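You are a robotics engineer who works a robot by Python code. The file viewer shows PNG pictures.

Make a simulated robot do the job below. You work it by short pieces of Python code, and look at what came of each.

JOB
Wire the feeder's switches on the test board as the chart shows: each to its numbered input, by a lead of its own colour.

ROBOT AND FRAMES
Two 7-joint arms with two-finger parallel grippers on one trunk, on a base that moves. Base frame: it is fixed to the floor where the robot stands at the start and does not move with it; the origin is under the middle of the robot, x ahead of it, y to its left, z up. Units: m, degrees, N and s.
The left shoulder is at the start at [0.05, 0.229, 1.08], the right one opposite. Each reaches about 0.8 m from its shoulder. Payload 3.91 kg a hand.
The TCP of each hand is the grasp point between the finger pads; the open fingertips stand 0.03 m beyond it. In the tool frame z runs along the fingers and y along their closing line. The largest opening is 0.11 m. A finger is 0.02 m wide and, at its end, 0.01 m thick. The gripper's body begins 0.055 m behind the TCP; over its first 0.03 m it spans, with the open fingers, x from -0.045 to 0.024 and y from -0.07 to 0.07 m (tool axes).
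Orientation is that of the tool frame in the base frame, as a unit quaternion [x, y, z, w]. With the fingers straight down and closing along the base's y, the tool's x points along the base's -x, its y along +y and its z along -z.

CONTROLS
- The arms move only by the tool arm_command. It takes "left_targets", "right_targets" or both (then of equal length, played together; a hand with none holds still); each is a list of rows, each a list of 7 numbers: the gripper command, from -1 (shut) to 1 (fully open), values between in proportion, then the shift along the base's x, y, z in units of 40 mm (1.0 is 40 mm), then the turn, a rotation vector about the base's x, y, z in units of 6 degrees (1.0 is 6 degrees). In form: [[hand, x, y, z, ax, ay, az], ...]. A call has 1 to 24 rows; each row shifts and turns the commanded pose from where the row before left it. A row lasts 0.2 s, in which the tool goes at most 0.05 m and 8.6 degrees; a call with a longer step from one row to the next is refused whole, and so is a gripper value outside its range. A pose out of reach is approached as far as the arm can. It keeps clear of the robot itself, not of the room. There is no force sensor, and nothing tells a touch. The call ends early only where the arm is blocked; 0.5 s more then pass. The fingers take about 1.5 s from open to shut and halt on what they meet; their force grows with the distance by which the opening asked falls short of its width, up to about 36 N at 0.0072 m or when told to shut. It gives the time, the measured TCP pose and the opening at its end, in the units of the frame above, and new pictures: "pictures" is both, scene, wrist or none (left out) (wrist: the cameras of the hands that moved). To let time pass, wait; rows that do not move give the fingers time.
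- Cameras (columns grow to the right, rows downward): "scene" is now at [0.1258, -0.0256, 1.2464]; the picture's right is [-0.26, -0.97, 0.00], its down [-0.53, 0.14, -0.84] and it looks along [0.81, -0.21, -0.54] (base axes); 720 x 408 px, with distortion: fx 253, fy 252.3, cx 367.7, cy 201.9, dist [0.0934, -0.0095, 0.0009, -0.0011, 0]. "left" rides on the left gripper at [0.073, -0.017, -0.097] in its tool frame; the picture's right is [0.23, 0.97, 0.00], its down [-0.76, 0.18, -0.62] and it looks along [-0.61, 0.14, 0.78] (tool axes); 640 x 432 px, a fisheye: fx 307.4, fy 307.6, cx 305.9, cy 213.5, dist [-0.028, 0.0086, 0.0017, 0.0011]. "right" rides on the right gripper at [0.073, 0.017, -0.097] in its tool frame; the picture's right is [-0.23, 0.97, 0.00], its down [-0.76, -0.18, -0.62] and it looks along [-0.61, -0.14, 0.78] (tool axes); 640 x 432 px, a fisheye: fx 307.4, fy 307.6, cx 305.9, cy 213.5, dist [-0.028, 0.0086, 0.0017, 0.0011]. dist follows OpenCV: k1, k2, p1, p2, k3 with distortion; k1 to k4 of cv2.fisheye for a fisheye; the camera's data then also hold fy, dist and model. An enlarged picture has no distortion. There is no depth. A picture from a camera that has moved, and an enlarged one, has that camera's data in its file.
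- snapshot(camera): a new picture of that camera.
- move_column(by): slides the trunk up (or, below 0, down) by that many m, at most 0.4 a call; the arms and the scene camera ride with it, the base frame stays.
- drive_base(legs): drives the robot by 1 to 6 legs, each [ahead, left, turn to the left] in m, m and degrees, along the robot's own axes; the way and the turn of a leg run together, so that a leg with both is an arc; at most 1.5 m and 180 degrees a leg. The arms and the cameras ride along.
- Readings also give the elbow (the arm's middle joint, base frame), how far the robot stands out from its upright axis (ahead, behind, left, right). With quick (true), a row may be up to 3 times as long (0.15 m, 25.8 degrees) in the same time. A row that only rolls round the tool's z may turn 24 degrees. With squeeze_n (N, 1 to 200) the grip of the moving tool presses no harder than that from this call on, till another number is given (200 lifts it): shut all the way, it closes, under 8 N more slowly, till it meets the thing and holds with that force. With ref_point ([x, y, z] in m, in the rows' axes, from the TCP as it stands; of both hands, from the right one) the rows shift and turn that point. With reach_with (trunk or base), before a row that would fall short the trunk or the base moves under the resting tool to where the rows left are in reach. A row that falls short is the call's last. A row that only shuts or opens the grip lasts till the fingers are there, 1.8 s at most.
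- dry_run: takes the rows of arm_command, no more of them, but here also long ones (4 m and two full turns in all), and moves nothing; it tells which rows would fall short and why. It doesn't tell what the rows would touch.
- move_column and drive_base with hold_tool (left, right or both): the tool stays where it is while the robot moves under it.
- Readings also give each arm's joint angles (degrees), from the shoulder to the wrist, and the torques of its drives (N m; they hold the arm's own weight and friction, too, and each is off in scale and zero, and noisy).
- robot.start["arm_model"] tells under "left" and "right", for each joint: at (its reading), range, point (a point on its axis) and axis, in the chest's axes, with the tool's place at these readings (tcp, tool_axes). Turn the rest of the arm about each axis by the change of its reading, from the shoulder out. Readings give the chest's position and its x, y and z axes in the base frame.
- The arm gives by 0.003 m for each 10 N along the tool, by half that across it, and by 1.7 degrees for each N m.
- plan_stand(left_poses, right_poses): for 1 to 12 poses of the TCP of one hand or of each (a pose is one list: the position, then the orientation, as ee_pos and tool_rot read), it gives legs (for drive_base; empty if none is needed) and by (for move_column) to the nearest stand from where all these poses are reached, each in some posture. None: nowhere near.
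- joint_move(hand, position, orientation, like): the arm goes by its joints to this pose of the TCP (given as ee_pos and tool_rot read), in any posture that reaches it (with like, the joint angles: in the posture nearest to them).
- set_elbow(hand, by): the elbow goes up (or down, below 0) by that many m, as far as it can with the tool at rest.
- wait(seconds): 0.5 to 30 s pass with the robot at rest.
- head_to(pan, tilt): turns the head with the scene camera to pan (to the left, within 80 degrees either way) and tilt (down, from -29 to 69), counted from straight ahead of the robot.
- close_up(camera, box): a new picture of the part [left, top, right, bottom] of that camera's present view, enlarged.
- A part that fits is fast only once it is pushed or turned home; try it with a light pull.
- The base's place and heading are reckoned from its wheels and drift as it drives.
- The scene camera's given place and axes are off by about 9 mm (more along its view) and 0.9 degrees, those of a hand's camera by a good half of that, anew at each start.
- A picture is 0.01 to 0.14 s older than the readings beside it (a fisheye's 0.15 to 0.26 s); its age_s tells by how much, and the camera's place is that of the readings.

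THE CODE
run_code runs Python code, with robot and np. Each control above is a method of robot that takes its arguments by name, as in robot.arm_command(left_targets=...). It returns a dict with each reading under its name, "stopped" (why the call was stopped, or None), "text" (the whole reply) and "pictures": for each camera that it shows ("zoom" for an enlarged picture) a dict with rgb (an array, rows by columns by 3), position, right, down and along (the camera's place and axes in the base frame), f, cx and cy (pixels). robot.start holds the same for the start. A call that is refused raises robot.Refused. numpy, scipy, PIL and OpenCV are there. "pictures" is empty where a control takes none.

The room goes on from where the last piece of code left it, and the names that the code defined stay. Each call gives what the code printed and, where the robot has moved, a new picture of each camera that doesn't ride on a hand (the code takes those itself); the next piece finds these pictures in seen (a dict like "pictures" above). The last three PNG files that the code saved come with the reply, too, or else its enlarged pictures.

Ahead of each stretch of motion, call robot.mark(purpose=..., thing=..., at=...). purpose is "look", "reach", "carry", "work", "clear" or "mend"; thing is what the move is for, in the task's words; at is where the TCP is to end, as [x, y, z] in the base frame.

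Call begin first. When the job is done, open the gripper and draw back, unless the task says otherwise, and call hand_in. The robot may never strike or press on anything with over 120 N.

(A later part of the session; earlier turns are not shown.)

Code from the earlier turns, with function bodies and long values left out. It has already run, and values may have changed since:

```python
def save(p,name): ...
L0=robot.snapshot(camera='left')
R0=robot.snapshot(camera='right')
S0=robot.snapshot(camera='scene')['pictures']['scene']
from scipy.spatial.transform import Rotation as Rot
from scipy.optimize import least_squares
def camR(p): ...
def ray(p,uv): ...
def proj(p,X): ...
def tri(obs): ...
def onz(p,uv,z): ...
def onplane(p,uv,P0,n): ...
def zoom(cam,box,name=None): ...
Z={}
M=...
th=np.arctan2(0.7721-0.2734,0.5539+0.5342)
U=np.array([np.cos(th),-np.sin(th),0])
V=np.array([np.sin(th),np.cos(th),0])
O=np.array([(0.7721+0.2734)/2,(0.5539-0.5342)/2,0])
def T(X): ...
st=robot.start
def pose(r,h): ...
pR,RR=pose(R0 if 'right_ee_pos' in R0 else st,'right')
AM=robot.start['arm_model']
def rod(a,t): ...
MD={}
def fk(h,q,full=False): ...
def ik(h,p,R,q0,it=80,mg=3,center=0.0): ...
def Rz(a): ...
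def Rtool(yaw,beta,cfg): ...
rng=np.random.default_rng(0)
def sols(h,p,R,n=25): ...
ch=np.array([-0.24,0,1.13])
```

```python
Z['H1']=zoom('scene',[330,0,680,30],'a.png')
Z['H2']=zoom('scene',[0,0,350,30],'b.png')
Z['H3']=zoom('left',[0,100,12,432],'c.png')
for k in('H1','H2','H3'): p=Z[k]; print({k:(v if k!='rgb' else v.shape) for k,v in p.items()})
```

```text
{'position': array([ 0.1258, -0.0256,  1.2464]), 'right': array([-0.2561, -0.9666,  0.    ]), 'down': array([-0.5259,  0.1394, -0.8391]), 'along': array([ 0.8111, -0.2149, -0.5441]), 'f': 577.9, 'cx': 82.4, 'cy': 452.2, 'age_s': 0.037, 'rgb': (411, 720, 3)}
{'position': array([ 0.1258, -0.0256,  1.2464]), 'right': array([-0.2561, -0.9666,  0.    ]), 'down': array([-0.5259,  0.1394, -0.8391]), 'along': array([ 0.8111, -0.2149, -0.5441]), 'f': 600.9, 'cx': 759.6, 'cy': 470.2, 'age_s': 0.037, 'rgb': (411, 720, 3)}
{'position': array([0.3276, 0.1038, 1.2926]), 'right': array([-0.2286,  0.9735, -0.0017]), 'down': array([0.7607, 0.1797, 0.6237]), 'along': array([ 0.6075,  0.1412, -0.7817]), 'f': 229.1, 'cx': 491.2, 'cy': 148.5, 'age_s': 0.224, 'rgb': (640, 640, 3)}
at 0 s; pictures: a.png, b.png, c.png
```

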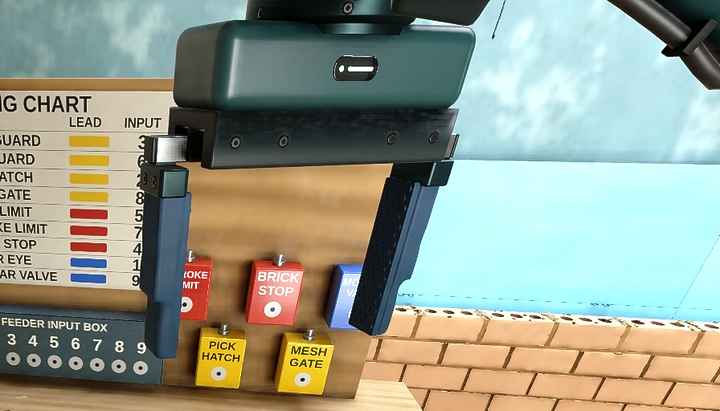

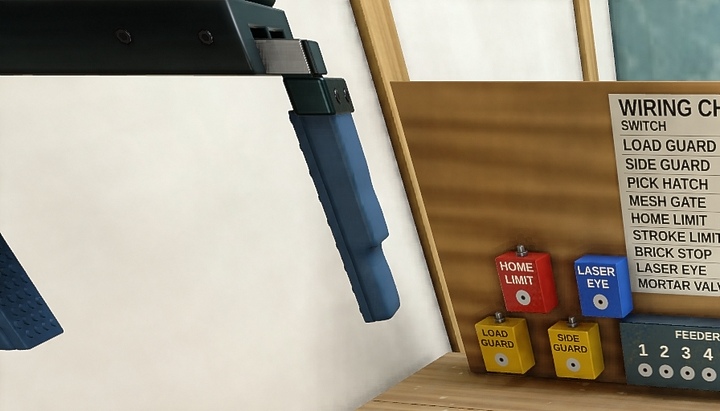

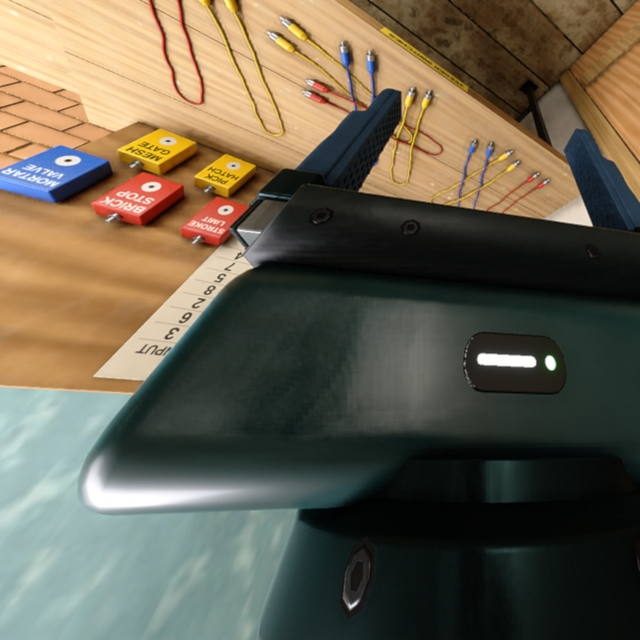

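```python
c0=S0['position']
for nm,p,f,b in[('laser',Z['B1'],(484,203),(511,181)),('side',Z['B1'],(424,346),(444,319)),('load',Z['B1'],(257,333),(283,309)),('home',Z['B1'],(312,191),(337,171))]:
    B=onplane(p,b,O+U*0.577,U); F=onz(p,f,B[2]); print(nm,T(B),T(F))
def tocam(p,uv): return ray(p,uv)@camR(p).T   # unit ray in camera axes
NOM={'left':(np.array([0.073,-0.017,-0.097]),),'right':(np.array([0.073,0.017,-0.097]),)}
for h,pp in(('left',L0['pictures']['left']),('right',R0['pictures']['right'])):
    p_,R_=pose(st,h); Rc=R_.T@camR(pp).T; print(h,R_.T@(pp['position']-p_),'\n',Rc.T)
    NOM[h]=(NOM[h][0],Rc)
# symmetrical nominal orientation
al=np.array([-0.6077,-0.1412,0.7815]);ri=np.array([-0.2263,0.9741,0.]);al/=np.linalg.norm(al);ri-=al*(ri@al);ri/=np.linalg.norm(ri)
NOM['right']=(NOM['right'][0],np.c_[ri,np.cross(al,ri),al])
al=al*[1,-1,1];ri=ri*[-1,1,-1]
NOM['left']=(NOM['left'][0],np.c_[ri,np.cross(al,ri),al])
FO={'right':[('F1',-1,(483,82),(548,203),(205,595),(402,565)),('F2',1,(48,173),(49,287),(298,527),(197,542))],
    'left':[('F3',-1,(538,136),(540,252),(254,530),(358,556)),('F4',1,(121,100),(68,195),(350,535),(193,521))]}
def mount(h,d): return NOM[h][0]+d[:3],NOM[h][1]@Rot.from_rotvec(d[3:6]).as_matrix()
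def fres(h,d,g):
    t,Rc=mount(h,d); r=[]
    for k,s,n,f,ne,fe in FO[h]:
        y=s*(0.055+g[0])
        for uv,x,corner in((n,g[1],1),(f,-g[1],1),(ne,g[1],0),(fe,-g[1],0)):
            dd=Rc@tocam(Z[k],uv); X=np.array([x,y,g[2]])
            if corner: e=np.cross(dd,X-t); r+=list(e/0.0003)
            else: nn=np.cross(dd,[0,0,1.]); r.append(nn@(X-t)/np.linalg.norm(nn)/0.0003)
    return r
def f(x): return np.r_[fres('left',x[:6],x[12:]),fres('right',x[6:12],x[12:]),x[:3]/0.003,x[3:6]/0.006,x[6:9]/0.003,x[9:12]/0.006,(x[12:]-[0.0005,0.0097,0.0295])/[0.0005,0.0005,0.001]]
s=least_squares(f,np.r_[np.zeros(12),0,0.01,0.03]); print(s.x[:6],s.x[6:12],s.x[12:],np.round(s.fun,1))
CAL={'left':s.x[:6].copy(),'right':s.x[6:12].copy()}
```

```text
laser [0.577  0.1733 0.9317] [0.5293 0.1752 0.9317]
side [0.577  0.2393 0.8226] [0.5283 0.2348 0.8226]
load [0.577  0.3697 0.8212] [0.5318 0.3671 0.8212]
home [0.577  0.304  0.9318] [0.5326 0.3012 0.9318]
left [ 0.0717 -0.017  -0.0983] 
 [[ 0.2266  0.974   0.0022]
 [-0.7598  0.1782 -0.6252]
 [-0.6093  0.14    0.7805]]
right [ 0.0732  0.0163 -0.0962] 
 [[-0.2259  0.9741  0.0024]
 [-0.7613 -0.175  -0.6244]
 [-0.6078 -0.1429  0.7811]]
[ 0.004  -0.0001  0.0016  0.002   0.0015 -0.0055] [ 0.0029  0.0016 -0.0013  0.0004  0.0033  0.0021] [0.0002 0.0097 0.0295] [-0.2  0.1 -0.1  0.2 -0.5  0.  -0.4  0.4  0.1  0.7 -0.4  0.1 -0.3  0.2 -0.3  0.3  0.3 -0.3  0.  -0.4 -0.  -0.3 -0.4 -0.2 -0.4 -0.8  0.   0.1  0.9 -0.2 -0.
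 -0.1  1.3 -0.   0.5  0.3  0.2 -0.9  1.   0.5 -0.4  0.1  0.6  0.3 -0.6 -0.1 -0. ]
at 0 s; pictures: none, as the robot has not moved
```

```python
Z['T4']=zoom('right',[90,0,520,8],'a.png')
Z['T5']=zoom('left',[90,0,520,8],'b.png')
Z['T6']=zoom('scene',[0,400,720,408],'c.png')
for k in('T4','T5','T6'): p=Z[k]; print({k:(v if k!='rgb' else v.shape) for k,v in p.items()})
```

```text
{'position': array([ 0.2942, -0.1807,  1.2606]), 'right': array([ 0.2259,  0.9741, -0.0005]), 'down': array([ 0.7613, -0.1762,  0.624 ]), 'along': array([ 0.6078, -0.1413, -0.7814]), 'f': 288.2, 'cx': 322.0, 'cy': 594.4, 'age_s': 0.257, 'rgb': (640, 640, 3)}
{'position': array([0.3276, 0.1038, 1.2926]), 'right': array([-0.2286,  0.9735, -0.0017]), 'down': array([0.7607, 0.1797, 0.6237]), 'along': array([ 0.6075,  0.1412, -0.7817]), 'f': 288.2, 'cx': 322.0, 'cy': 594.4, 'age_s': 0.224, 'rgb': (640, 640, 3)}
{'position': array([ 0.1258, -0.0256,  1.2464]), 'right': array([-0.2561, -0.9666,  0.    ]), 'down': array([-0.5259,  0.1394, -0.8391]), 'along': array([ 0.8111, -0.2149, -0.5441]), 'f': 290.9, 'cx': 365.4, 'cy': 183.6, 'age_s': 0.037, 'rgb': (411, 720, 3)}
at 0 s; pictures: a.png, b.png, c.png
```

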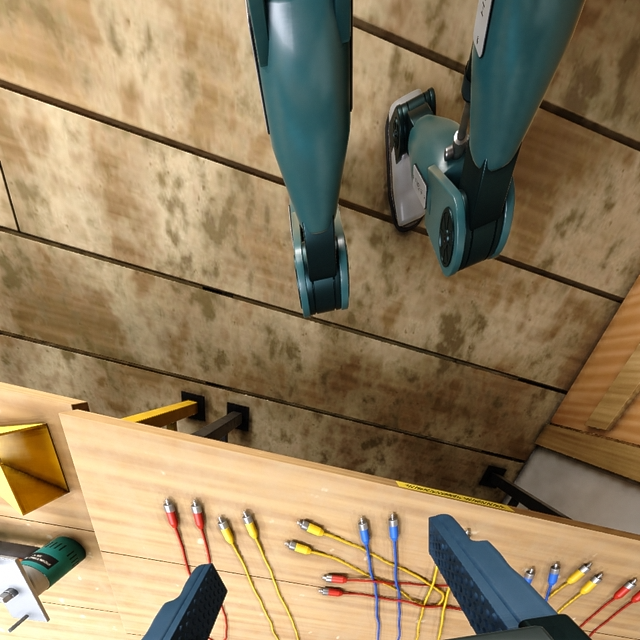

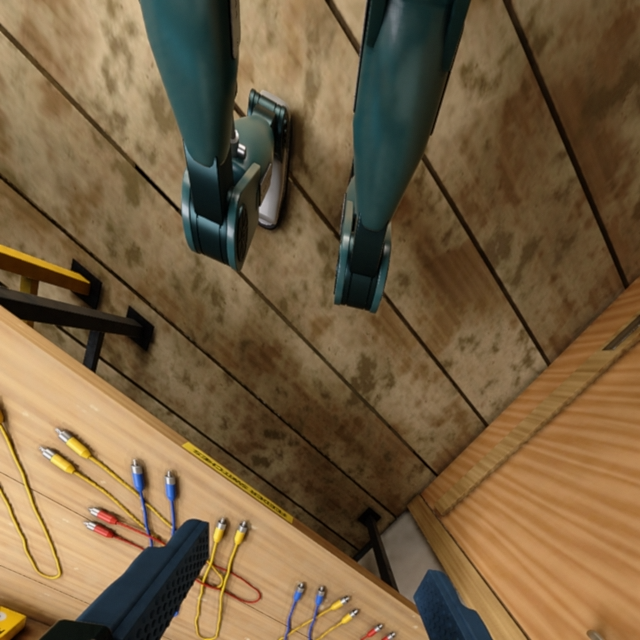

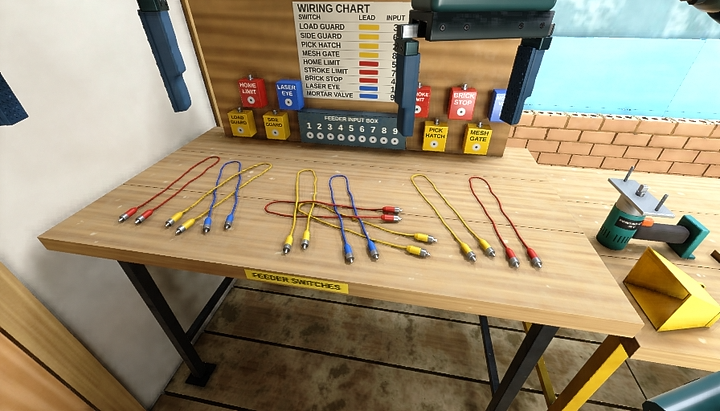

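```python
GR={'left':[(0.10,0.458,177),(0.10,0.414,176),(0.10,0.336,176),(0.085,0.29,168),(0.10,0.25,206),(0.12,0.206,197),(0.085,0.06,205),(0.1,0.02,205),(0.095,-0.227,258),(0.19,-0.16,271)],
'right':[(0.07,-0.09,205),(0.088,-0.137,205),(0.22,-0.16,275),(0.135,-0.24,263),(0.114,-0.33,204),(0.133,-0.372,205),(0.114,-0.418,191),(0.12,-0.462,190)]}
SK={'left':[(0.40,0.845),(0.34,0.955),(0.147,0.845),(0.0,0.845),(-0.035,0.845)],'right':[(-0.467,0.955),(-0.40,0.845),(-0.07,0.845),(0.038,0.845)]}
def margin(h,q): r=MD[h]['rng']; return np.minimum(q-r[:,0],r[:,1]-q).min()
for ub,zc,beta in[(-0.18,1.08,40),(-0.18,1.14,40),(-0.18,1.2,40),(-0.18,1.14,35)]:
    ch=np.array([ub,-0.02,zc]); print('---',ub,zc,beta)
    for h in('left','right'):
        for u,v,yaw in GR[h]:
            R=Rtool(yaw,beta,2); p=np.array([u,v,0.803])-0.021*R[:,2]
            best=None
            for j7 in(-150,150):
                q,e=ik(h,p-ch,R,[80,50,-100,90,-75,100,j7],center=10)
                if e<1e-3 and(best is None or margin(h,q)>margin(h,best)): best=q
            print(h[0],'g',v,yaw,None if best is None else (best.round(0),(fk(h,best,True)[2][3]+ch).round(2)))
        for v,z in SK[h]:
            R=Rtool(0,beta,2); p=np.array([0.515,v,z])-0.021*R[:,2]
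            q,e=ik(h,p-ch,R,[79,34,-90,54,-113,43,30],center=10); print(h[0],'i',v,q.round(0),round(e,4))
```

```text
4.   14.] 0.0
l i 0.34 [  92.   48.  -86.   68. -106.   58.   24.] 0.0
l i 0.147 [  85.   28.  -96.   72. -124.   55.   57.] 0.0
l i 0.0 [  87.    5. -100.   57. -123.   58.   65.] 0.0
l i -0.035 [  87.   -1. -100.   50. -122.   58.   65.] 0.0
r g -0.09 205 (array([  85.,   17., -106.,  104.,  -64.,   93., -120.]), array([ 0.17, -0.32,  1.05]))
r g -0.137 205 (array([  86.,   25., -107.,  106.,  -65.,   95., -125.]), array([ 0.16, -0.36,  1.06]))
r g -0.16 275 None
r g -0.24 263 (array([ 100.,   25., -124.,  121.,  -90.,   99., -169.]), array([ 0.16, -0.36,  1.12]))
r g -0.33 204 (array([  89.,   55., -111.,  109.,  -78.,  105., -150.]), array([ 0.06, -0.49,  1.07]))
r g -0.372 205 (array([  90.,   58., -111.,  104.,  -81.,  107., -159.]), array([ 0.05, -0.5 ,  1.07]))
r g -0.418 191 (array([  86.,   69., -106.,  101.,  -81.,  108., -158.]), array([-0.  , -0.53,  1.06]))
r g -0.462 190 (array([  86.,   71., -106.,   95.,  -83.,  109., -166.]), array([-0.01, -0.54,  1.07]))
r i -0.467 [ 91.  51. -83.  57. -98.  57.   7.] 0.0
r i -0.4 [  80.   48.  -87.   65. -109.   46.   24.] 0.0
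r i -0.07 [  87.   11. -100.   61. -124.   58.   65.] 0.0
r i 0.038 [  86.  -11. -100.   38. -121.   57.   62.] 0.0
--- -0.18 1.14 40
l g 0.458 177 (array([  62.,   73.,  -88.,   86.,  -89.,  105., -169.]), array([-0.03,  0.5 ,  1.09]))
l g 0.414 176 (array([  73.,   71., -101.,   93.,  -84.,  101., -162.]), array([-0.02,  0.5 ,  1.1 ]))
l g 0.336 176 (array([  74.,   65., -102.,  100.,  -81.,   99., -148.]), array([0.01, 0.48, 1.09]))
l g 0.29 168 (array([  75.,   60., -105.,  108.,  -82.,   98., -143.]), array([0.04, 0.47, 1.09]))
l g 0.25 206 (array([  66.,   65.,  -94.,  104.,  -70.,   86., -120.]), array([0.  , 0.48, 1.08]))
l g 0.206 197 (array([  70.,   54.,  -97.,  101.,  -70.,   89., -120.]), array([0.06, 0.45, 1.07]))
l g 0.06 205 (array([ 67.,  39., -95., 108., -72.,  75., -93.]), array([0.1 , 0.39, 1.04]))
l g 0.02 205 (array([ 68.,  31., -95., 102., -71.,  75., -91.]), array([0.12, 0.35, 1.03]))
l g -0.227 258 (array([  68.,    2., -102.,   97., -112.,   41.,   -3.]), array([0.16, 0.2 , 1.02]))
l g -0.16 271 (array([  72.,   14., -103.,   98., -109.,   36.,   -1.]), array([0.16, 0.26, 1.04]))
l i 0.4 [  73.   47.  -86.   55. -103.   38.   13.] 0.0
l i 0.34 [  86.   48.  -87.   69. -109.   52.   26.] 0.0
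l i 0.147 [  79.   26.  -98.   67. -129.   49.   60.] 0.0
l i 0.0 [  81.    3. -102.   52. -127.   52.   67.] 0.0
l i -0.035 [  80.   -4. -103.   44. -126.   52.   66.] 0.0
r g -0.09 205 (array([  77.,   16., -108.,   99.,  -72.,   92., -122.]), array([ 0.16, -0.31,  1.06]))
r g -0.137 205 (array([  78.,   23., -109.,  101.,  -73.,   94., -128.]), array([ 0.15, -0.35,  1.07]))
r g -0.16 275 None
r g -0.24 263 (array([  92.,   22., -128.,  115.,  -97.,   95., -168.]), array([ 0.16, -0.35,  1.14]))
r g -0.33 204 (array([  80.,   53., -110.,  104.,  -84.,  100., -152.]), array([ 0.07, -0.48,  1.1 ]))
r g -0.372 205 (array([  80.,   56., -110.,   98.,  -87.,  101., -161.]), array([ 0.06, -0.49,  1.1 ]))
r g -0.418 191 (array([  76.,   65., -104.,   95.,  -85.,  101., -160.]), array([ 0.01, -0.52,  1.1 ]))
r g -0.462 190 (array([  76.,   67., -104.,   89.,  -87.,  102., -167.]), array([ 0.  , -0.53,  1.1 ]))
r i -0.467 [ 84.  51. -83.  57. -99.  50.   8.] 0.0
r i -0.4 [  74.   46.  -88.   60. -111.   39.   24.] 0.0
r i -0.07 [  81.    8. -102.   57. -128.   52.   67.] 0.0
r i 0.038 [  79.  -14. -102.   30. -123.   51.   62.] 0.0
--- -0.18 1.2 40
l g 0.458 177 None
l g 0.414 176 (array([  65.,   66., -100.,   85.,  -87.,   94., -164.]), array([0.  , 0.48, 1.13]))
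l g 0.336 176 (array([  65.,   60., -101.,   93.,  -85.,   93., -151.]), array([0.02, 0.47, 1.13]))
l g 0.29 168 (array([  67.,   55., -104.,  100.,  -87.,   93., -146.]), array([0.04, 0.45, 1.12]))
l g 0.25 206 (array([  59.,   61.,  -93.,   97.,  -74.,   82., -124.]), array([0.01, 0.47, 1.11]))
l g 0.206 197 (array([  63.,   50.,  -96.,   93.,  -75.,   85., -124.]), array([0.06, 0.43, 1.1 ]))
l g 0.06 205 (array([ 60.,  36., -96., 100., -77.,  73., -98.]), array([0.09, 0.38, 1.07]))
l g 0.02 205 (array([ 61.,  29., -96.,  94., -76.,  73., -96.]), array([0.11, 0.34, 1.06]))
l g -0.227 258 (array([  58.,    2., -102.,   90., -115.,   39.,  -11.]), array([0.13, 0.2 , 1.03]))
l g -0.16 271 (array([  64.,   12., -103.,   90., -112.,   33.,   -8.]), array([0.14, 0.26, 1.06]))
l i 0.4 [  67.   42.  -85.   46. -100.   31.    8.] 0.0
l i 0.34 [  80.   47.  -88.   66. -112.   45.   28.] 0.0
l i 0.147 [  74.   23.  -99.   60. -133.   43.   61.] 0.0
l i 0.0 [  75.   -1. -104.   42. -130.   46.   67.] 0.0
l i -0.035 [  73.   -9. -104.   32. -127.   45.   64.] 0.0
r g -0.09 205 (array([  69.,   14., -109.,   91.,  -79.,   91., -126.]), array([ 0.15, -0.31,  1.08]))
r g -0.137 205 (array([  70.,   21., -109.,   93.,  -80.,   92., -131.]), array([ 0.15, -0.34,  1.09]))
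r g -0.16 275 (array([  71.,   11., -110.,   87., -117.,  105.,  169.]), array([ 0.16, -0.29,  1.09]))
r g -0.24 263 (array([  84.,   20., -130.,  107., -103.,   91., -169.]), array([ 0.16, -0.34,  1.15]))
r g -0.33 204 (array([  71.,   49., -109.,   96.,  -89.,   95., -154.]), array([ 0.07, -0.47,  1.12]))
r g -0.372 205 (array([  72.,   51., -109.,   91.,  -91.,   96., -163.]), array([ 0.07, -0.48,  1.13]))
r g -0.418 191 (array([  67.,   60., -103.,   88.,  -88.,   95., -162.]), array([ 0.03, -0.51,  1.13]))
r g -0.462 190 None
r i -0.467 [ 78.  50. -84.  55. -99.  43.   7.] 0.0
r i -0.4 [  68.   41.  -88.   52. -110.   32.   21.] 0.0
r i -0.07 [  75.    5. -104.   48. -131.   46.   68.] 0.0
r i 0.038 [  69.  -20.  -90.   16. -136.   44.   56.] 0.0052
--- -0.18 1.14 35
l g 0.458 177 (array([  72.,   76.,  -98.,   91.,  -88.,   98., -168.]), array([-0.04,  0.51,  1.11]))
l g 0.414 176 (array([  72.,   74.,  -99.,   97.,  -87.,   98., -161.]), array([-0.03,  0.5 ,  1.11]))
l g 0.336 176 (array([  73.,   68., -100.,  105.,  -84.,   96., -147.]), array([-0.  ,  0.49,  1.1 ]))
l g 0.29 168 (array([  74.,   63., -103.,  112.,  -85.,   95., -142.]), array([0.02, 0.48, 1.09]))
l g 0.25 206 (array([  67.,   67.,  -93.,  109.,  -74.,   84., -117.]), array([-0.  ,  0.49,  1.08]))
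l g 0.206 197 (array([  71.,   56.,  -96.,  105.,  -74.,   86., -117.]), array([0.05, 0.45, 1.08]))
l g 0.06 205 (array([ 68.,  39., -96., 111., -77.,  74., -88.]), array([0.1 , 0.39, 1.04]))
l g 0.02 205 (array([ 69.,  31., -96., 105., -76.,  74., -86.]), array([0.13, 0.35, 1.04]))
l g -0.227 258 (array([  69.,   -1., -102.,   96., -111.,   47.,   -1.]), array([0.16, 0.19, 1.03]))
l g -0.16 271 (array([  74.,   11., -102.,   97., -108.,   42.,    0.]), array([0.16, 0.25, 1.05]))
l i 0.4 [ 75.  44. -85.  49. -99.  44.   8.] 0.0
l i 0.34 [  87.   45.  -87.   63. -105.   57.   22.] 0.0
l i 0.147 [  80.   24.  -96.   63. -121.   52.   52.] 0.0
l i 0.0 [  81.    1. -100.   46. -120.   55.   59.] 0.0
l i -0.035 [  80.   -6.  -99.   37. -119.   54.   57.] 0.0
r g -0.09 205 (array([  77.,   18., -107.,  104.,  -76.,   89., -120.]), array([ 0.16, -0.32,  1.07]))
r g -0.137 205 (array([  78.,   25., -108.,  105.,  -77.,   91., -125.]), array([ 0.15, -0.37,  1.08]))
r g -0.16 275 (array([  76.,   17., -104.,   98., -113.,  109.,  169.]), array([ 0.16, -0.32,  1.06]))
r g -0.24 263 (array([  94.,   25., -129.,  118.,  -98.,   90., -169.]), array([ 0.16, -0.37,  1.15]))
r g -0.33 204 (array([  79.,   56., -107.,  108.,  -87.,   97., -151.]), array([ 0.05, -0.5 ,  1.1 ]))
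r g -0.372 205 (array([  80.,   59., -108.,  102.,  -89.,   99., -160.]), array([ 0.04, -0.51,  1.1 ]))
r g -0.418 191 (array([  75.,   69., -102.,  100.,  -87.,   98., -159.]), array([-0.  , -0.53,  1.1 ]))
r g -0.462 190 (array([  75.,   71., -101.,   93.,  -89.,   99., -167.]), array([-0.02, -0.54,  1.11]))
r i -0.467 [ 86.  48. -84.  51. -96.  56.   4.] 0.0
r i -0.4 [  76.   43.  -87.   55. -105.   44.   18.] 0.0
r i -0.07 [  81.    7.  -99.   51. -121.   54.   59.] 0.0
r i 0.038 [  78.  -20.  -95.   16. -119.   53.   48.] 0.0003
at 0 s; pictures: none, as the robot has not moved
```

```python
tg=O+U*(-0.185)+V*(-0.02); a=np.radians(12.3)
leg=(Rz(12.3)@tg)[:2]/(np.sin(a)/a); print(tg,leg)
robot.mark(purpose='reach',thing='the leads on the test bench',at=[0.63,-0.27,1.22])
r=robot.move_column(by=0.06); print(r['stopped'])
r=robot.drive_base(legs=[[float(leg[0]),float(leg[1]),-24.6]]); print(r['text'])
r=robot.head_to(pan=0,tilt=50); print(r['text']); last=r
```

```text
[0.3462 0.0687 0.    ] [0.3261 0.142 ]
None
clock: 3.7
left_ee_pos: [0.7546, 0.0159, 1.2555]
left_tool_rot: [0.212, 0.977, 0.0, 0.0]
left_gripper_width: 0.1099
left_joint angles: [125.9, 28.3, -82.2, 85.2, -57.8, 115.3, -113.5]
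left_joint torques: [11.66, 0.59, 5.17, -2.14, -0.11, -0.01, 0.04]
left_elbow: [0.7425, 0.2798, 1.3087]
right_ee_pos: [0.5945, -0.2606, 1.2247]
right_tool_rot: [0.212, 0.977, -0.001, -0.001]
right_gripper_width: 0.1101
right_joint angles: [124.8, 44.7, -82.2, 100.7, -56.9, 115.1, -114.6]
right_joint torques: [10.91, -1.29, 4.27, -2.11, -0.14, -0.01, 0.0]
right_elbow: [0.382, -0.4235, 1.2766]
trunk travel left (down, up): [-0.36, 0.143]
robot x, y, heading: [0.3424, 0.0733, -24.4]
stands out: [0.443, 0.295, 0.424, 0.498]
chest position: [0.342, 0.0712, 1.1406]
chest axes: [[0.9103, -0.414, 0.0006], [0.414, 0.9103, 0.0], [-0.0006, 0.0002, 1.0]]
head pan, tilt: [-14.8, 33.0]
clock: 4.9
left_ee_pos: [0.7557, 0.0162, 1.2561]
left_tool_rot: [0.212, 0.977, 0.0, 0.0]
left_gripper_width: 0.1099
left_joint angles: [125.9, 28.4, -82.2, 85.2, -57.8, 115.3, -113.5]
left_joint torques: [11.16, -0.03, 5.2, -2.83, -0.03, 0.02, 0.01]
left_elbow: [0.7415, 0.2799, 1.3094]
right_ee_pos: [0.5949, -0.2618, 1.223]
right_tool_rot: [0.212, 0.977, -0.001, -0.001]
right_gripper_width: 0.1101
right_joint angles: [124.8, 44.7, -82.2, 100.7, -56.9, 115.1, -114.6]
right_joint torques: [10.63, -1.82, 4.09, -1.88, -0.05, 0.0, -0.04]
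right_elbow: [0.382, -0.4235, 1.2766]
trunk travel left (down, up): [-0.36, 0.143]
robot x, y, heading: [0.3404, 0.0725, -24.7]
stands out: [0.444, 0.295, 0.425, 0.498]
chest position: [0.3424, 0.0707, 1.1405]
chest axes: [[0.9102, -0.4142, 0.0], [0.4142, 0.9102, 0.0], [0.0, 0.0, 1.0]]
head pan, tilt: [0.1, 50.0]
at 5 s; pictures: scene
```

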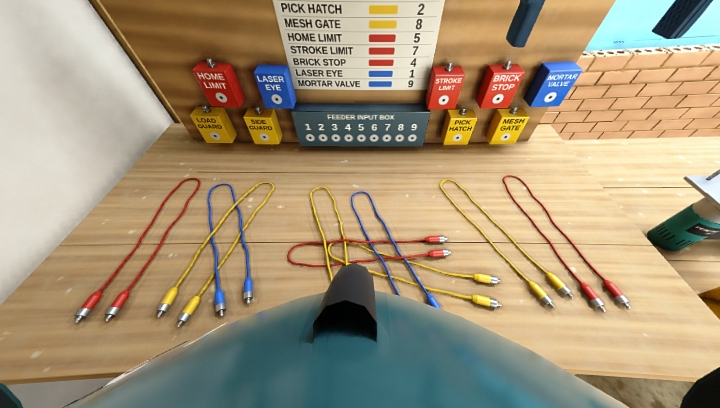

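```python
S1=robot.snapshot(camera='scene')['pictures']['scene']; print({k:(v if k!='rgb' else v.shape) for k,v in S1.items()})
Z['C0']=zoom('scene',[260,0,460,60],'a.png')
L1=robot.snapshot(camera='left')['pictures']['left']; R1=robot.snapshot(camera='right')['pictures']['right']
save(L1,'b.png'); save(R1,'c.png')
```

```text
{'position': array([0.4469, 0.0233, 1.279 ]), 'right': array([-0.4129, -0.9108,  0.    ]), 'down': array([-0.6972,  0.3161, -0.6434]), 'along': array([ 0.586 , -0.2657, -0.7655]), 'f': 253.0, 'cx': 367.7, 'cy': 201.9, 'fy': 252.3, 'dist': array([ 0.0934, -0.0095,  0.0009, -0.0011,  0.    ]), 'model': 'radial', 'age_s': 0.029, 'rgb': (408, 720, 3)}
at 5 s; pictures: a.png, b.png, c.png
```

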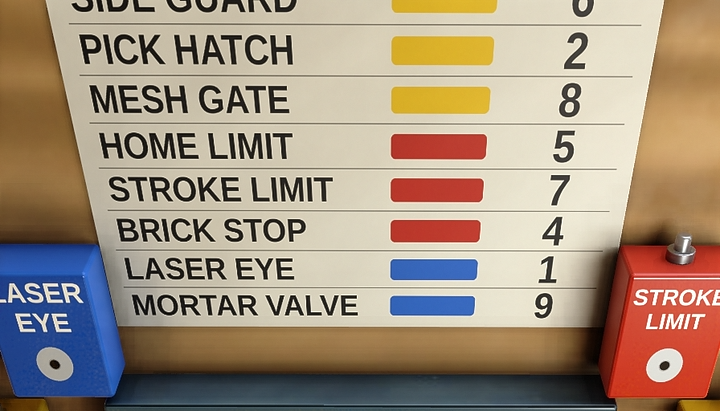

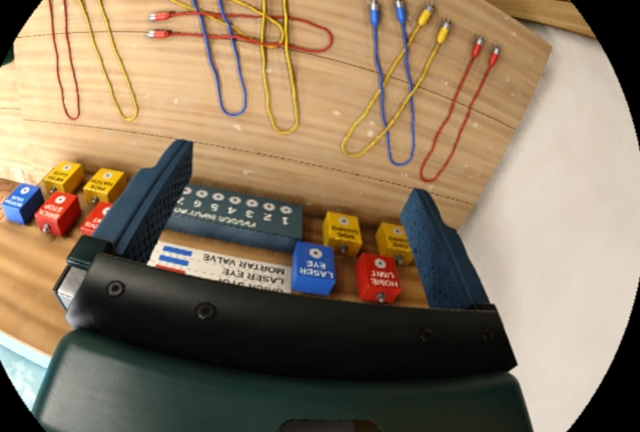

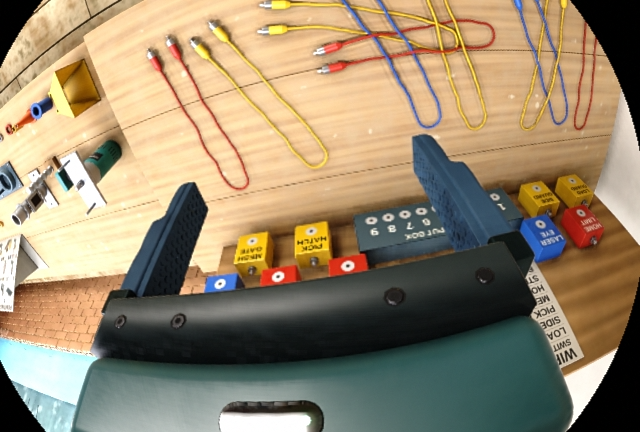

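```python
Z['D1']=zoom('scene',[180,60,310,150],'a.png')
Z['D2']=zoom('scene',[295,95,435,155],'b.png')
Z['D3']=zoom('scene',[420,58,590,150],'c.png')
```

```text
at 5 s; pictures: a.png, b.png, c.png
```

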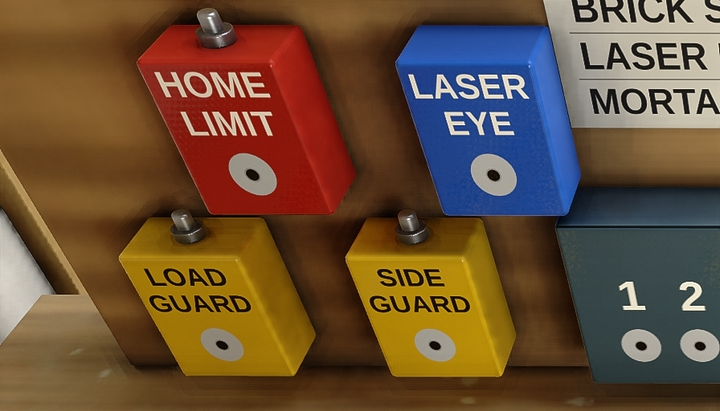

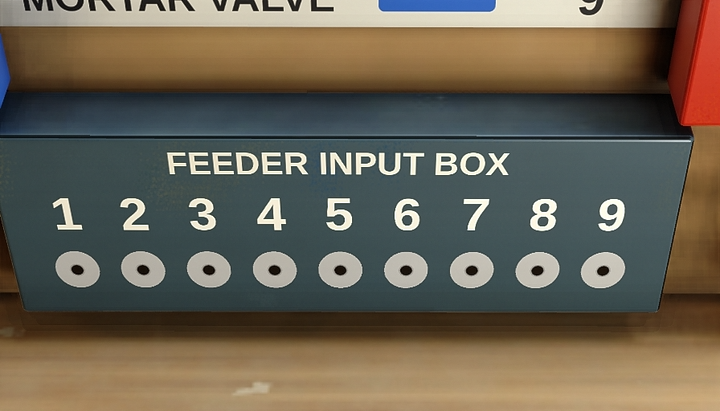

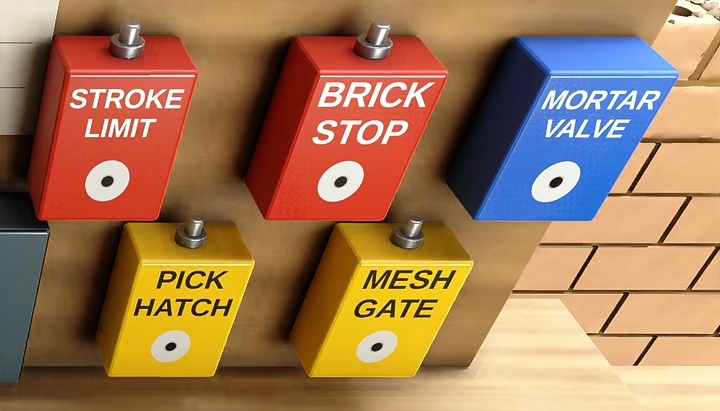

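```python
Z['E1']=zoom('left',[175,165,405,300],'a.png')
Z['E2']=zoom('left',[0,150,130,250],'b.png')
Z['E3']=zoom('right',[195,200,435,300],'c.png')
```

```text
at 5 s; pictures: a.png, b.png, c.png
```

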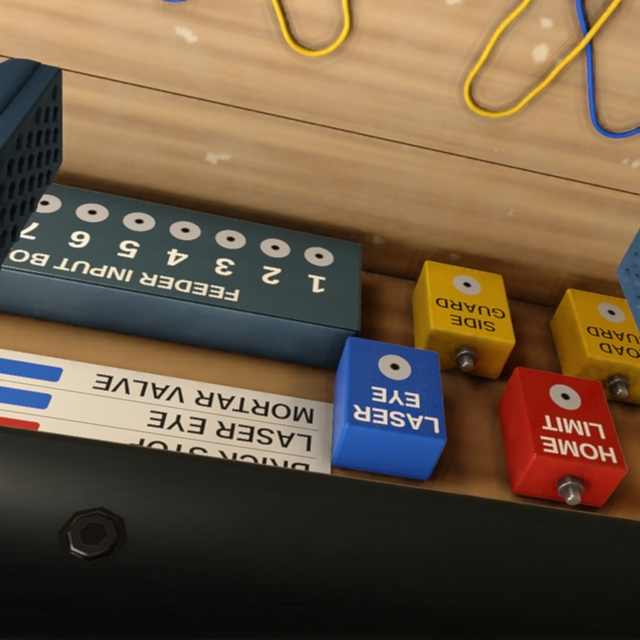

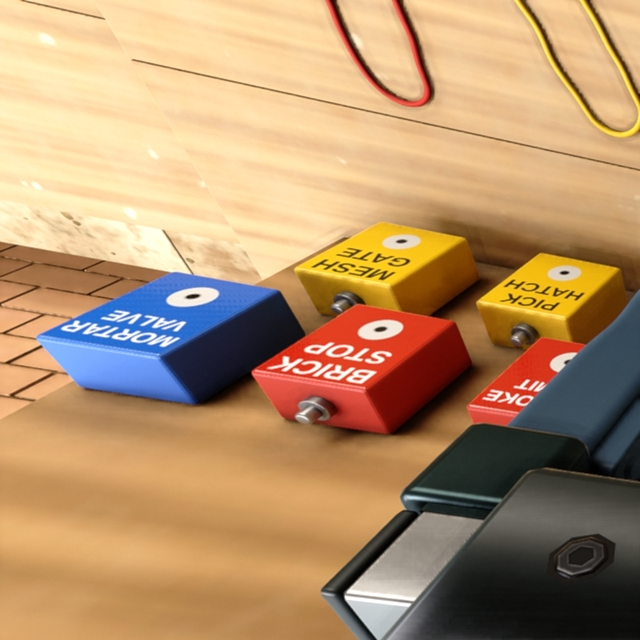

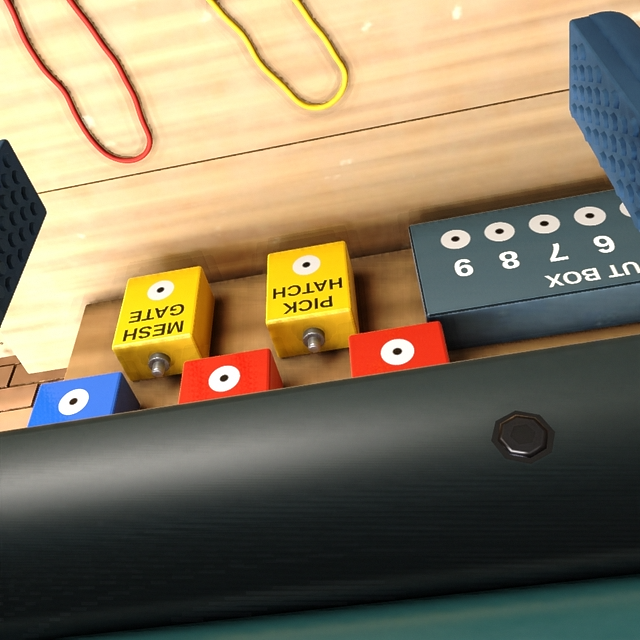

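```python
Z['E4']=zoom('right',[490,165,610,255],'a.png')
Z['E5']=zoom('right',[135,0,375,90],'b.png')
Z['E6']=zoom('left',[140,0,510,80],'c.png')
```

```text
at 5 s; pictures: a.png, b.png, c.png
```

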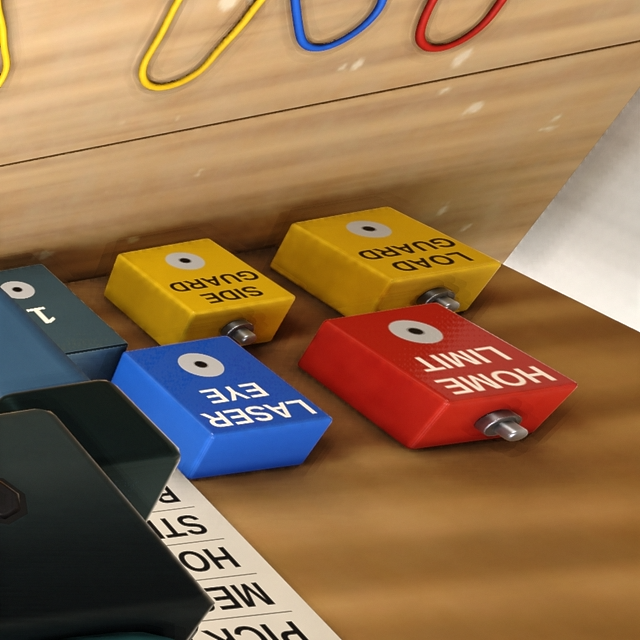

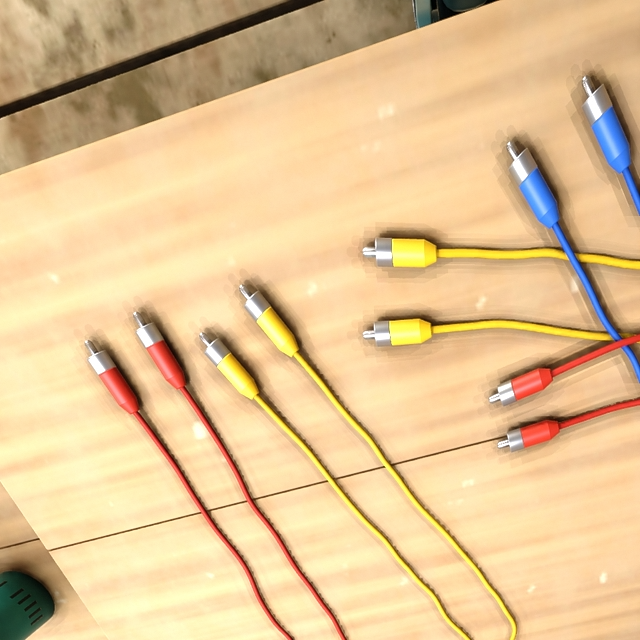

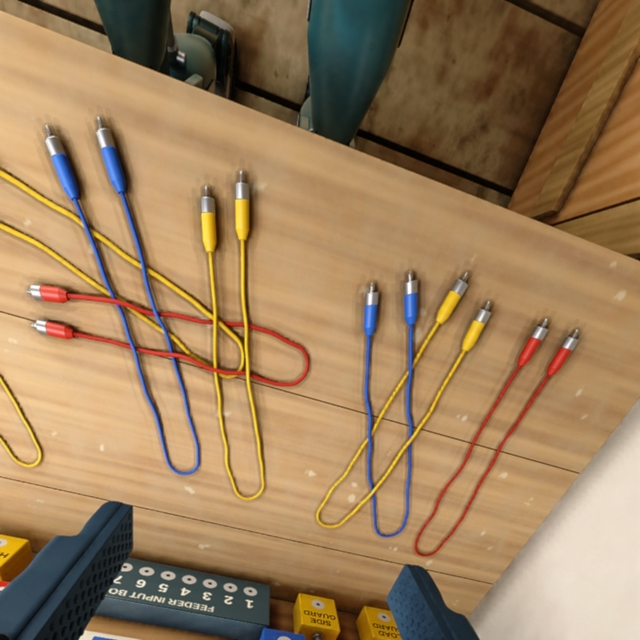

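```python
Z['G1']=zoom('scene',[65,265,270,335],'a.png')
Z['G2']=zoom('scene',[405,225,645,325],'b.png')
Z['G3']=zoom('right',[340,0,600,10],'c.png')
```

```text
at 5 s; pictures: a.png, b.png, c.png
```

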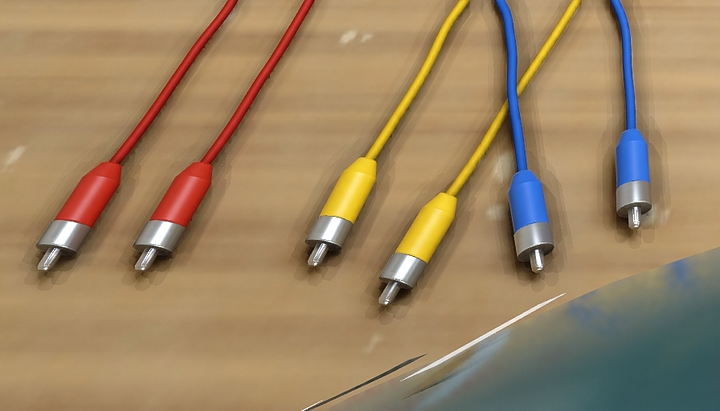

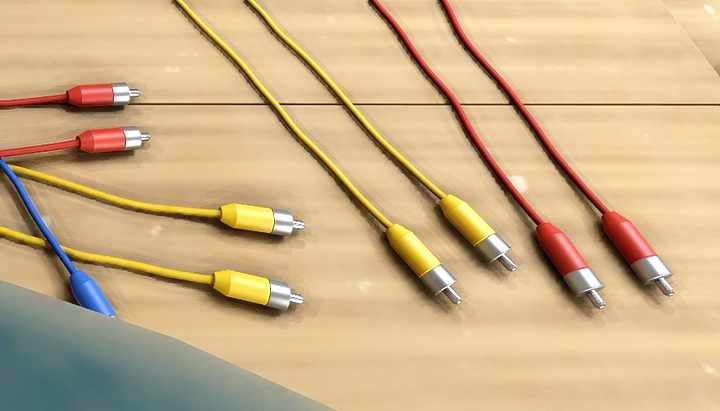

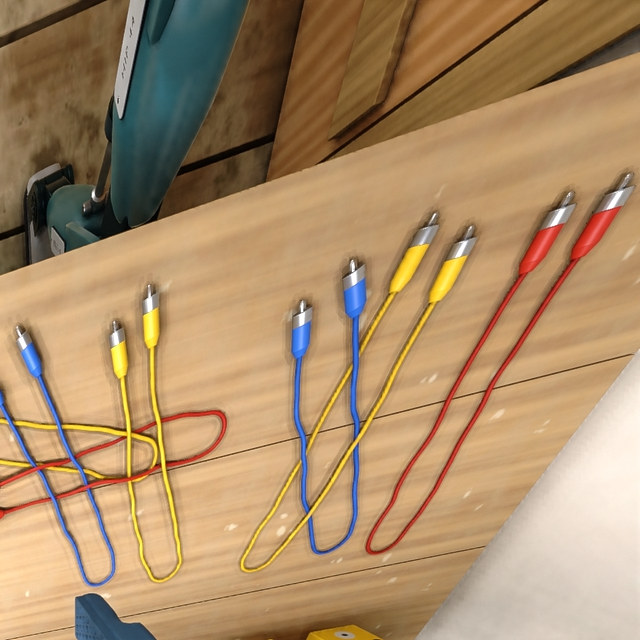

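```python
from scipy import ndimage as ndi
def dot(p,uv,rad=9):
    g=p['rgb'].astype(float).mean(2); x,y=int(round(uv[0])),int(round(uv[1]))
    x0,y0=max(x-rad,0),max(y-rad,0); w=g[y0:y+rad+1,x0:x+rad+1]
    hi=np.percentile(w,85); cx,cy=x-x0,y-y0; sub=w[max(cy-3,0):cy+4,max(cx-3,0):cx+4]; lo=sub.min()
    iy,ix=np.unravel_index(sub.argmin(),sub.shape); iy+=max(cy-3,0); ix+=max(cx-3,0)
    lab,n=ndi.label(w<(hi+lo)/2); m=ndi.binary_dilation(lab==lab[iy,ix],iterations=1)
    wt=np.clip((hi-w)/(hi-lo)*2-0.5,0,1)*m; yy,xx=np.mgrid[:w.shape[0],:w.shape[1]]
    return np.array([x0+(wt*xx).sum()/wt.sum(),y0+(wt*yy).sum()/wt.sum()])
SO={'B1':{'home':(255,155),'laser':(436,165),'load':(205,300),'side':(372,312),'1':(540,324),'2':(589,327),'3':(638,331),'4':(689,335)},
'B2':{'1':(102,239),'2':(166,243),'3':(231,248),'4':(296,253),'5':(362,258),'6':(429,262),'7':(497,267),'8':(565,272),'9':(634,277)},
'B3':{'mesh':(429,333),'pick':(238,319),'brick':(361,173),'9':(61,306)},
'L3':{'mesh':(240,124),'pick':(474,212),'brick':(181,286),'stroke':(446,370)},
'D1':{'home':(252,174),'laser':(493,175),'load':(222,345),'side':(434,345),'1':(641,345),'2':(699,345)},
'D2':{'1':(77,269),'2':(143,269),'3':(208,270),'4':(274,270),'5':(340,270),'6':(405,270),'7':(471,270),'8':(537,270),'9':(602,270)},
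'D3':{'stroke':(107,181),'brick':(341,181),'mortar':(556,181),'pick':(171,346),'mesh':(376,346)},
'E1':{'6':(92,212),'5':(139,221),'4':(186,230),'3':(231,239),'2':(275,248),'1':(319,256),'side':(467,285),'load':(611,313),'laser':(394,367),'home':(565,397)},
'E2':{'mortar':(193,297),'brick':(381,330),'mesh':(402,242),'pick':(565,273)},
'E3':{'mesh':(161,290),'pick':(306,265),'mortar':(73,401),'brick':(224,379),'stroke':(397,351),'9':(455,239),'8':(499,231),'7':(544,224),'6':(590,216)},
'E4':{'1':(17,290),'side':(185,261),'load':(369,229),'laser':(201,364),'home':(416,331)}}
CAMOF={}
for k in Z: CAMOF[k]='scene' if Z[k]['rgb'].shape[1]==720 else None
for k in('L1','L2','L3','E1','E2','E6'): CAMOF[k]='left'
for k in('R1','E3','E4','E5','G3'): CAMOF[k]='right'
STAND={k:0 for k in('B1','B2','B3','L3','S1','S2','S3','L2','R1')}
PO={k:{a:(b,c) for a,b,c in o} for k,o in M.items()}
PO['yC']={'S2':((123,339),(140,276))}; PO['yD']={'S2':((190,324),(201,259))}
for v,dd in {'E5':{'rF':((87,340),(136,413)),'rE':((135,312),(183,388)),'yH':((200,331),(256,396)),'yG':((242,284),(296,353)),'yF':((363,251),(437,253)),'yE':((363,334),(432,329)),'rD':((489,399),(551,373)),'rC':((498,444),(559,426)),'bD':((509,142),(554,225)),'bC':((585,76),(625,172))},
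'E6':{'bD':((46,124),(75,199)),'bC':((98,116),(122,193)),'yD':((206,185),(210,252)),'yC':((242,170),(242,240)),'bB':((372,282),(369,336)),'bA':((411,270),(411,325)),'yB':((468,272),(439,323)),'yA':((490,300),(465,351)),'rB':((548,318),(520,366)),'rA':((578,329),(549,376))},
'G1':{'rA':((41,269),(115,164)),'rB':((138,269),(205,163)),'yA':((311,265),(370,158)),'yB':((382,304),(451,194)),'bA':((538,272),(523,171)),'bB':((634,228),(632,130))},
'G2':{'rC':((140,93),(67,97)),'rD':((150,136),(77,142)),'yE':((305,226),(220,213)),'yF':((303,300),(213,280)),'yG':((460,303),(391,227)),'yH':((515,270),(444,197)),'rE':((603,307),(542,225)),'rF':((672,294),(607,213))},
'G3':{'yD':((115,320),(123,377)),'yC':((150,284),(152,348)),'bB':((303,299),(299,358)),'bA':((354,258),(355,317)),'yB':((437,211),(391,292)),'yA':((473,224),(432,302)),'rB':((572,191),(521,274)),'rA':((632,173),(573,259)),'bC':((18,324),(38,376))}}.items():
    for k,o in dd.items(): PO[k][v]=o
names=['load','home','side','laser']+list('123456789')+['stroke','pick','brick','mesh','mortar']
def board(b):
    # b: x0,y0,yaw,zlow,zup,pitch,u_sw offset, 9 switch v's
    Ub=np.array([np.cos(b[2]),np.sin(b[2]),0]);Vb=np.array([-Ub[1],Ub[0],0]);C=np.array([b[0],b[1],0]);o={}
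    for i in range(1,10): o[str(i)]=C+Vb*(5-i)*b[5]+[0,0,b[3]]
    for j,n in enumerate(['load','home','side','laser','stroke','pick','brick','mesh','mortar']):
        o[n]=C+Vb*b[7+j]+Ub*b[6]+[0,0,b[3] if n in('load','side','pick','mesh') else b[4]]
    return o
# camera-frame correction
def corr(p,cam,cal,dp=np.zeros(6)):
    Rg=Rot.from_matrix(camR(p).T).as_matrix()
    t=Rg@(NOM[cam][1].T@cal[:3]) if cam!='scene' else Rg@cal[:3]
    return np.array(p['position'])+t+dp[:3],Rot.from_rotvec(dp[3:]).as_matrix()@Rg@Rot.from_rotvec(cal[3:]).as_matrix()
OBS=[]
for v,dd in SO.items():
    for n,uv in dd.items():
        u2=dot(Z[v],uv)
        if np.linalg.norm(u2-uv)>1.6: print(v,n,uv,u2)
        OBS.append((v,('s',n),tocam(Z[v],u2),0.5/Z[v]['f']))
pn=list(PO)
for k in pn:
    for v,(a,b) in PO[k].items():
        OBS.append((v,('t',k),tocam(Z[v],a),2./Z[v]['f'])); OBS.append((v,('l',k),tocam(Z[v],b),2.5/Z[v]['f']))
rests=[(c,s) for s in(0,1) for c in('scene','left','right')]
rp={}
for v,_,_,_ in OBS: rp[(CAMOF[v],STAND.get(v,1))]=Z[v]
def unpack(x):
    cal={'left':x[:6],'right':x[6:12],'scene':x[15:21]}; g=x[12:15]; b=x[21:37]; s0=x[37:40]; dp=x[40:76].reshape(6,6); zp=x[76]; pl=x[77:].reshape(-1,4)
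    return cal,g,b,s0,dp,zp,pl
def res(x):
    cal,g,b,s0,dp,zp,pl=unpack(x); B=board(b); P={}
    for i,(c,s) in enumerate(rests):
        o,R=corr(rp[(c,s)],c,cal[c],dp[i])
        if s==0: Q=rod(np.array([0,0,1.]),s0[2]); o=Q@o+[s0[0],s0[1],0]; R=Q@R
        P[(c,s)]=(o,R)
    r=[]
    for v,(ty,n),d,sg in OBS:
        o,R=P[(CAMOF[v],STAND.get(v,1))]
        X=B[n] if ty=='s' else np.r_[pl[pn.index(n),(0 if ty=='t' else 2):(2 if ty=='t' else 4)],zp]
        c=R.T@(X-o); r+=list((c[:2]/c[2]-d[:2]/d[2])/sg)
    return np.r_[r,fres('left',cal['left'],g),fres('right',cal['right'],g),x[:3]/0.003,x[3:6]/0.006,x[6:9]/0.003,x[9:12]/0.006,(g-[0.0005,0.0097,0.0295])/[0.0005,0.0005,0.001],x[15:18]/0.006,x[18:21]/0.01,s0/[0.02,0.02,0.02],(dp/[0.0008,0.0008,0.0008,0.0012,0.0012,0.0012]).ravel()]
C=O+U*0.53
pl0=[]
for k in pn:
    v,(a,b)=list(PO[k].items())[0]; pl0+=list(onz(Z[v],a,0.803)[:2])+list(onz(Z[v],b,0.803)[:2])
x0=np.r_[CAL['left'],CAL['right'],0.0002,0.0097,0.0295,np.zeros(6),C[0],C[1],-th,0.845,0.955,0.036,0,0.4,0.34,0.27,0.21,-0.2,-0.27,-0.335,-0.4,-0.467,np.zeros(3),np.zeros(36),0.803,pl0]
s=least_squares(res,x0,x_scale=0.001,loss='soft_l1',max_nfev=40)
cal,g,b,s0,dp,zp,pl=unpack(s.x); cov=np.sqrt(np.diag(np.linalg.inv(s.jac.T@s.jac)))
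print('rms',np.sqrt((s.fun[:2*len(OBS)]**2).mean()),np.abs(s.fun).max()); print(cal,g); print('board',b,np.degrees(b[2]),'\n',cov[21:37]); print(s0,'\n',dp,'\n',zp,cov[76])
```

```text
rms 0.2985503990905676 1.7559989471199817
{'left': array([ 0.0039,  0.    ,  0.0016,  0.0029,  0.0005, -0.0049]), 'right': array([ 0.003 ,  0.0015, -0.0013, -0.0004,  0.004 ,  0.002 ]), 'scene': array([ 0.005 ,  0.0041, -0.0076,  0.0011,  0.0067,  0.0025])} [0.0002 0.0097 0.0295]
board [ 0.9957 -0.2169 -0.4299  0.8449  0.9557  0.0362  0.0001  0.4025  0.3372  0.2718  0.2065 -0.2065 -0.2722 -0.3376 -0.4033 -0.4588] -24.632126067275546 
 [0.0021 0.0011 0.0021 0.0029 0.0025 0.0002 0.0002 0.0017 0.0014 0.0012 0.0009 0.0009 0.0011 0.0014 0.0017 0.0019]
[-0.005  -0.0008  0.0045] 
 [[-0.0001  0.0002  0.0004  0.      0.0001 -0.0001]
 [-0.0002  0.     -0.0005 -0.0001  0.0007  0.0002]
 [ 0.0004 -0.0002  0.0001 -0.0002 -0.0004 -0.0002]
 [-0.0001 -0.0002 -0.0004 -0.     -0.0001  0.0001]
 [ 0.0001 -0.0001 -0.0002 -0.0001 -0.0003 -0.0004]
 [ 0.      0.0003  0.0006  0.0001  0.0001  0.0002]] 
 0.8031217844366777 0.0028145536539441293
at 5 s; pictures: none, as the robot has not moved
```

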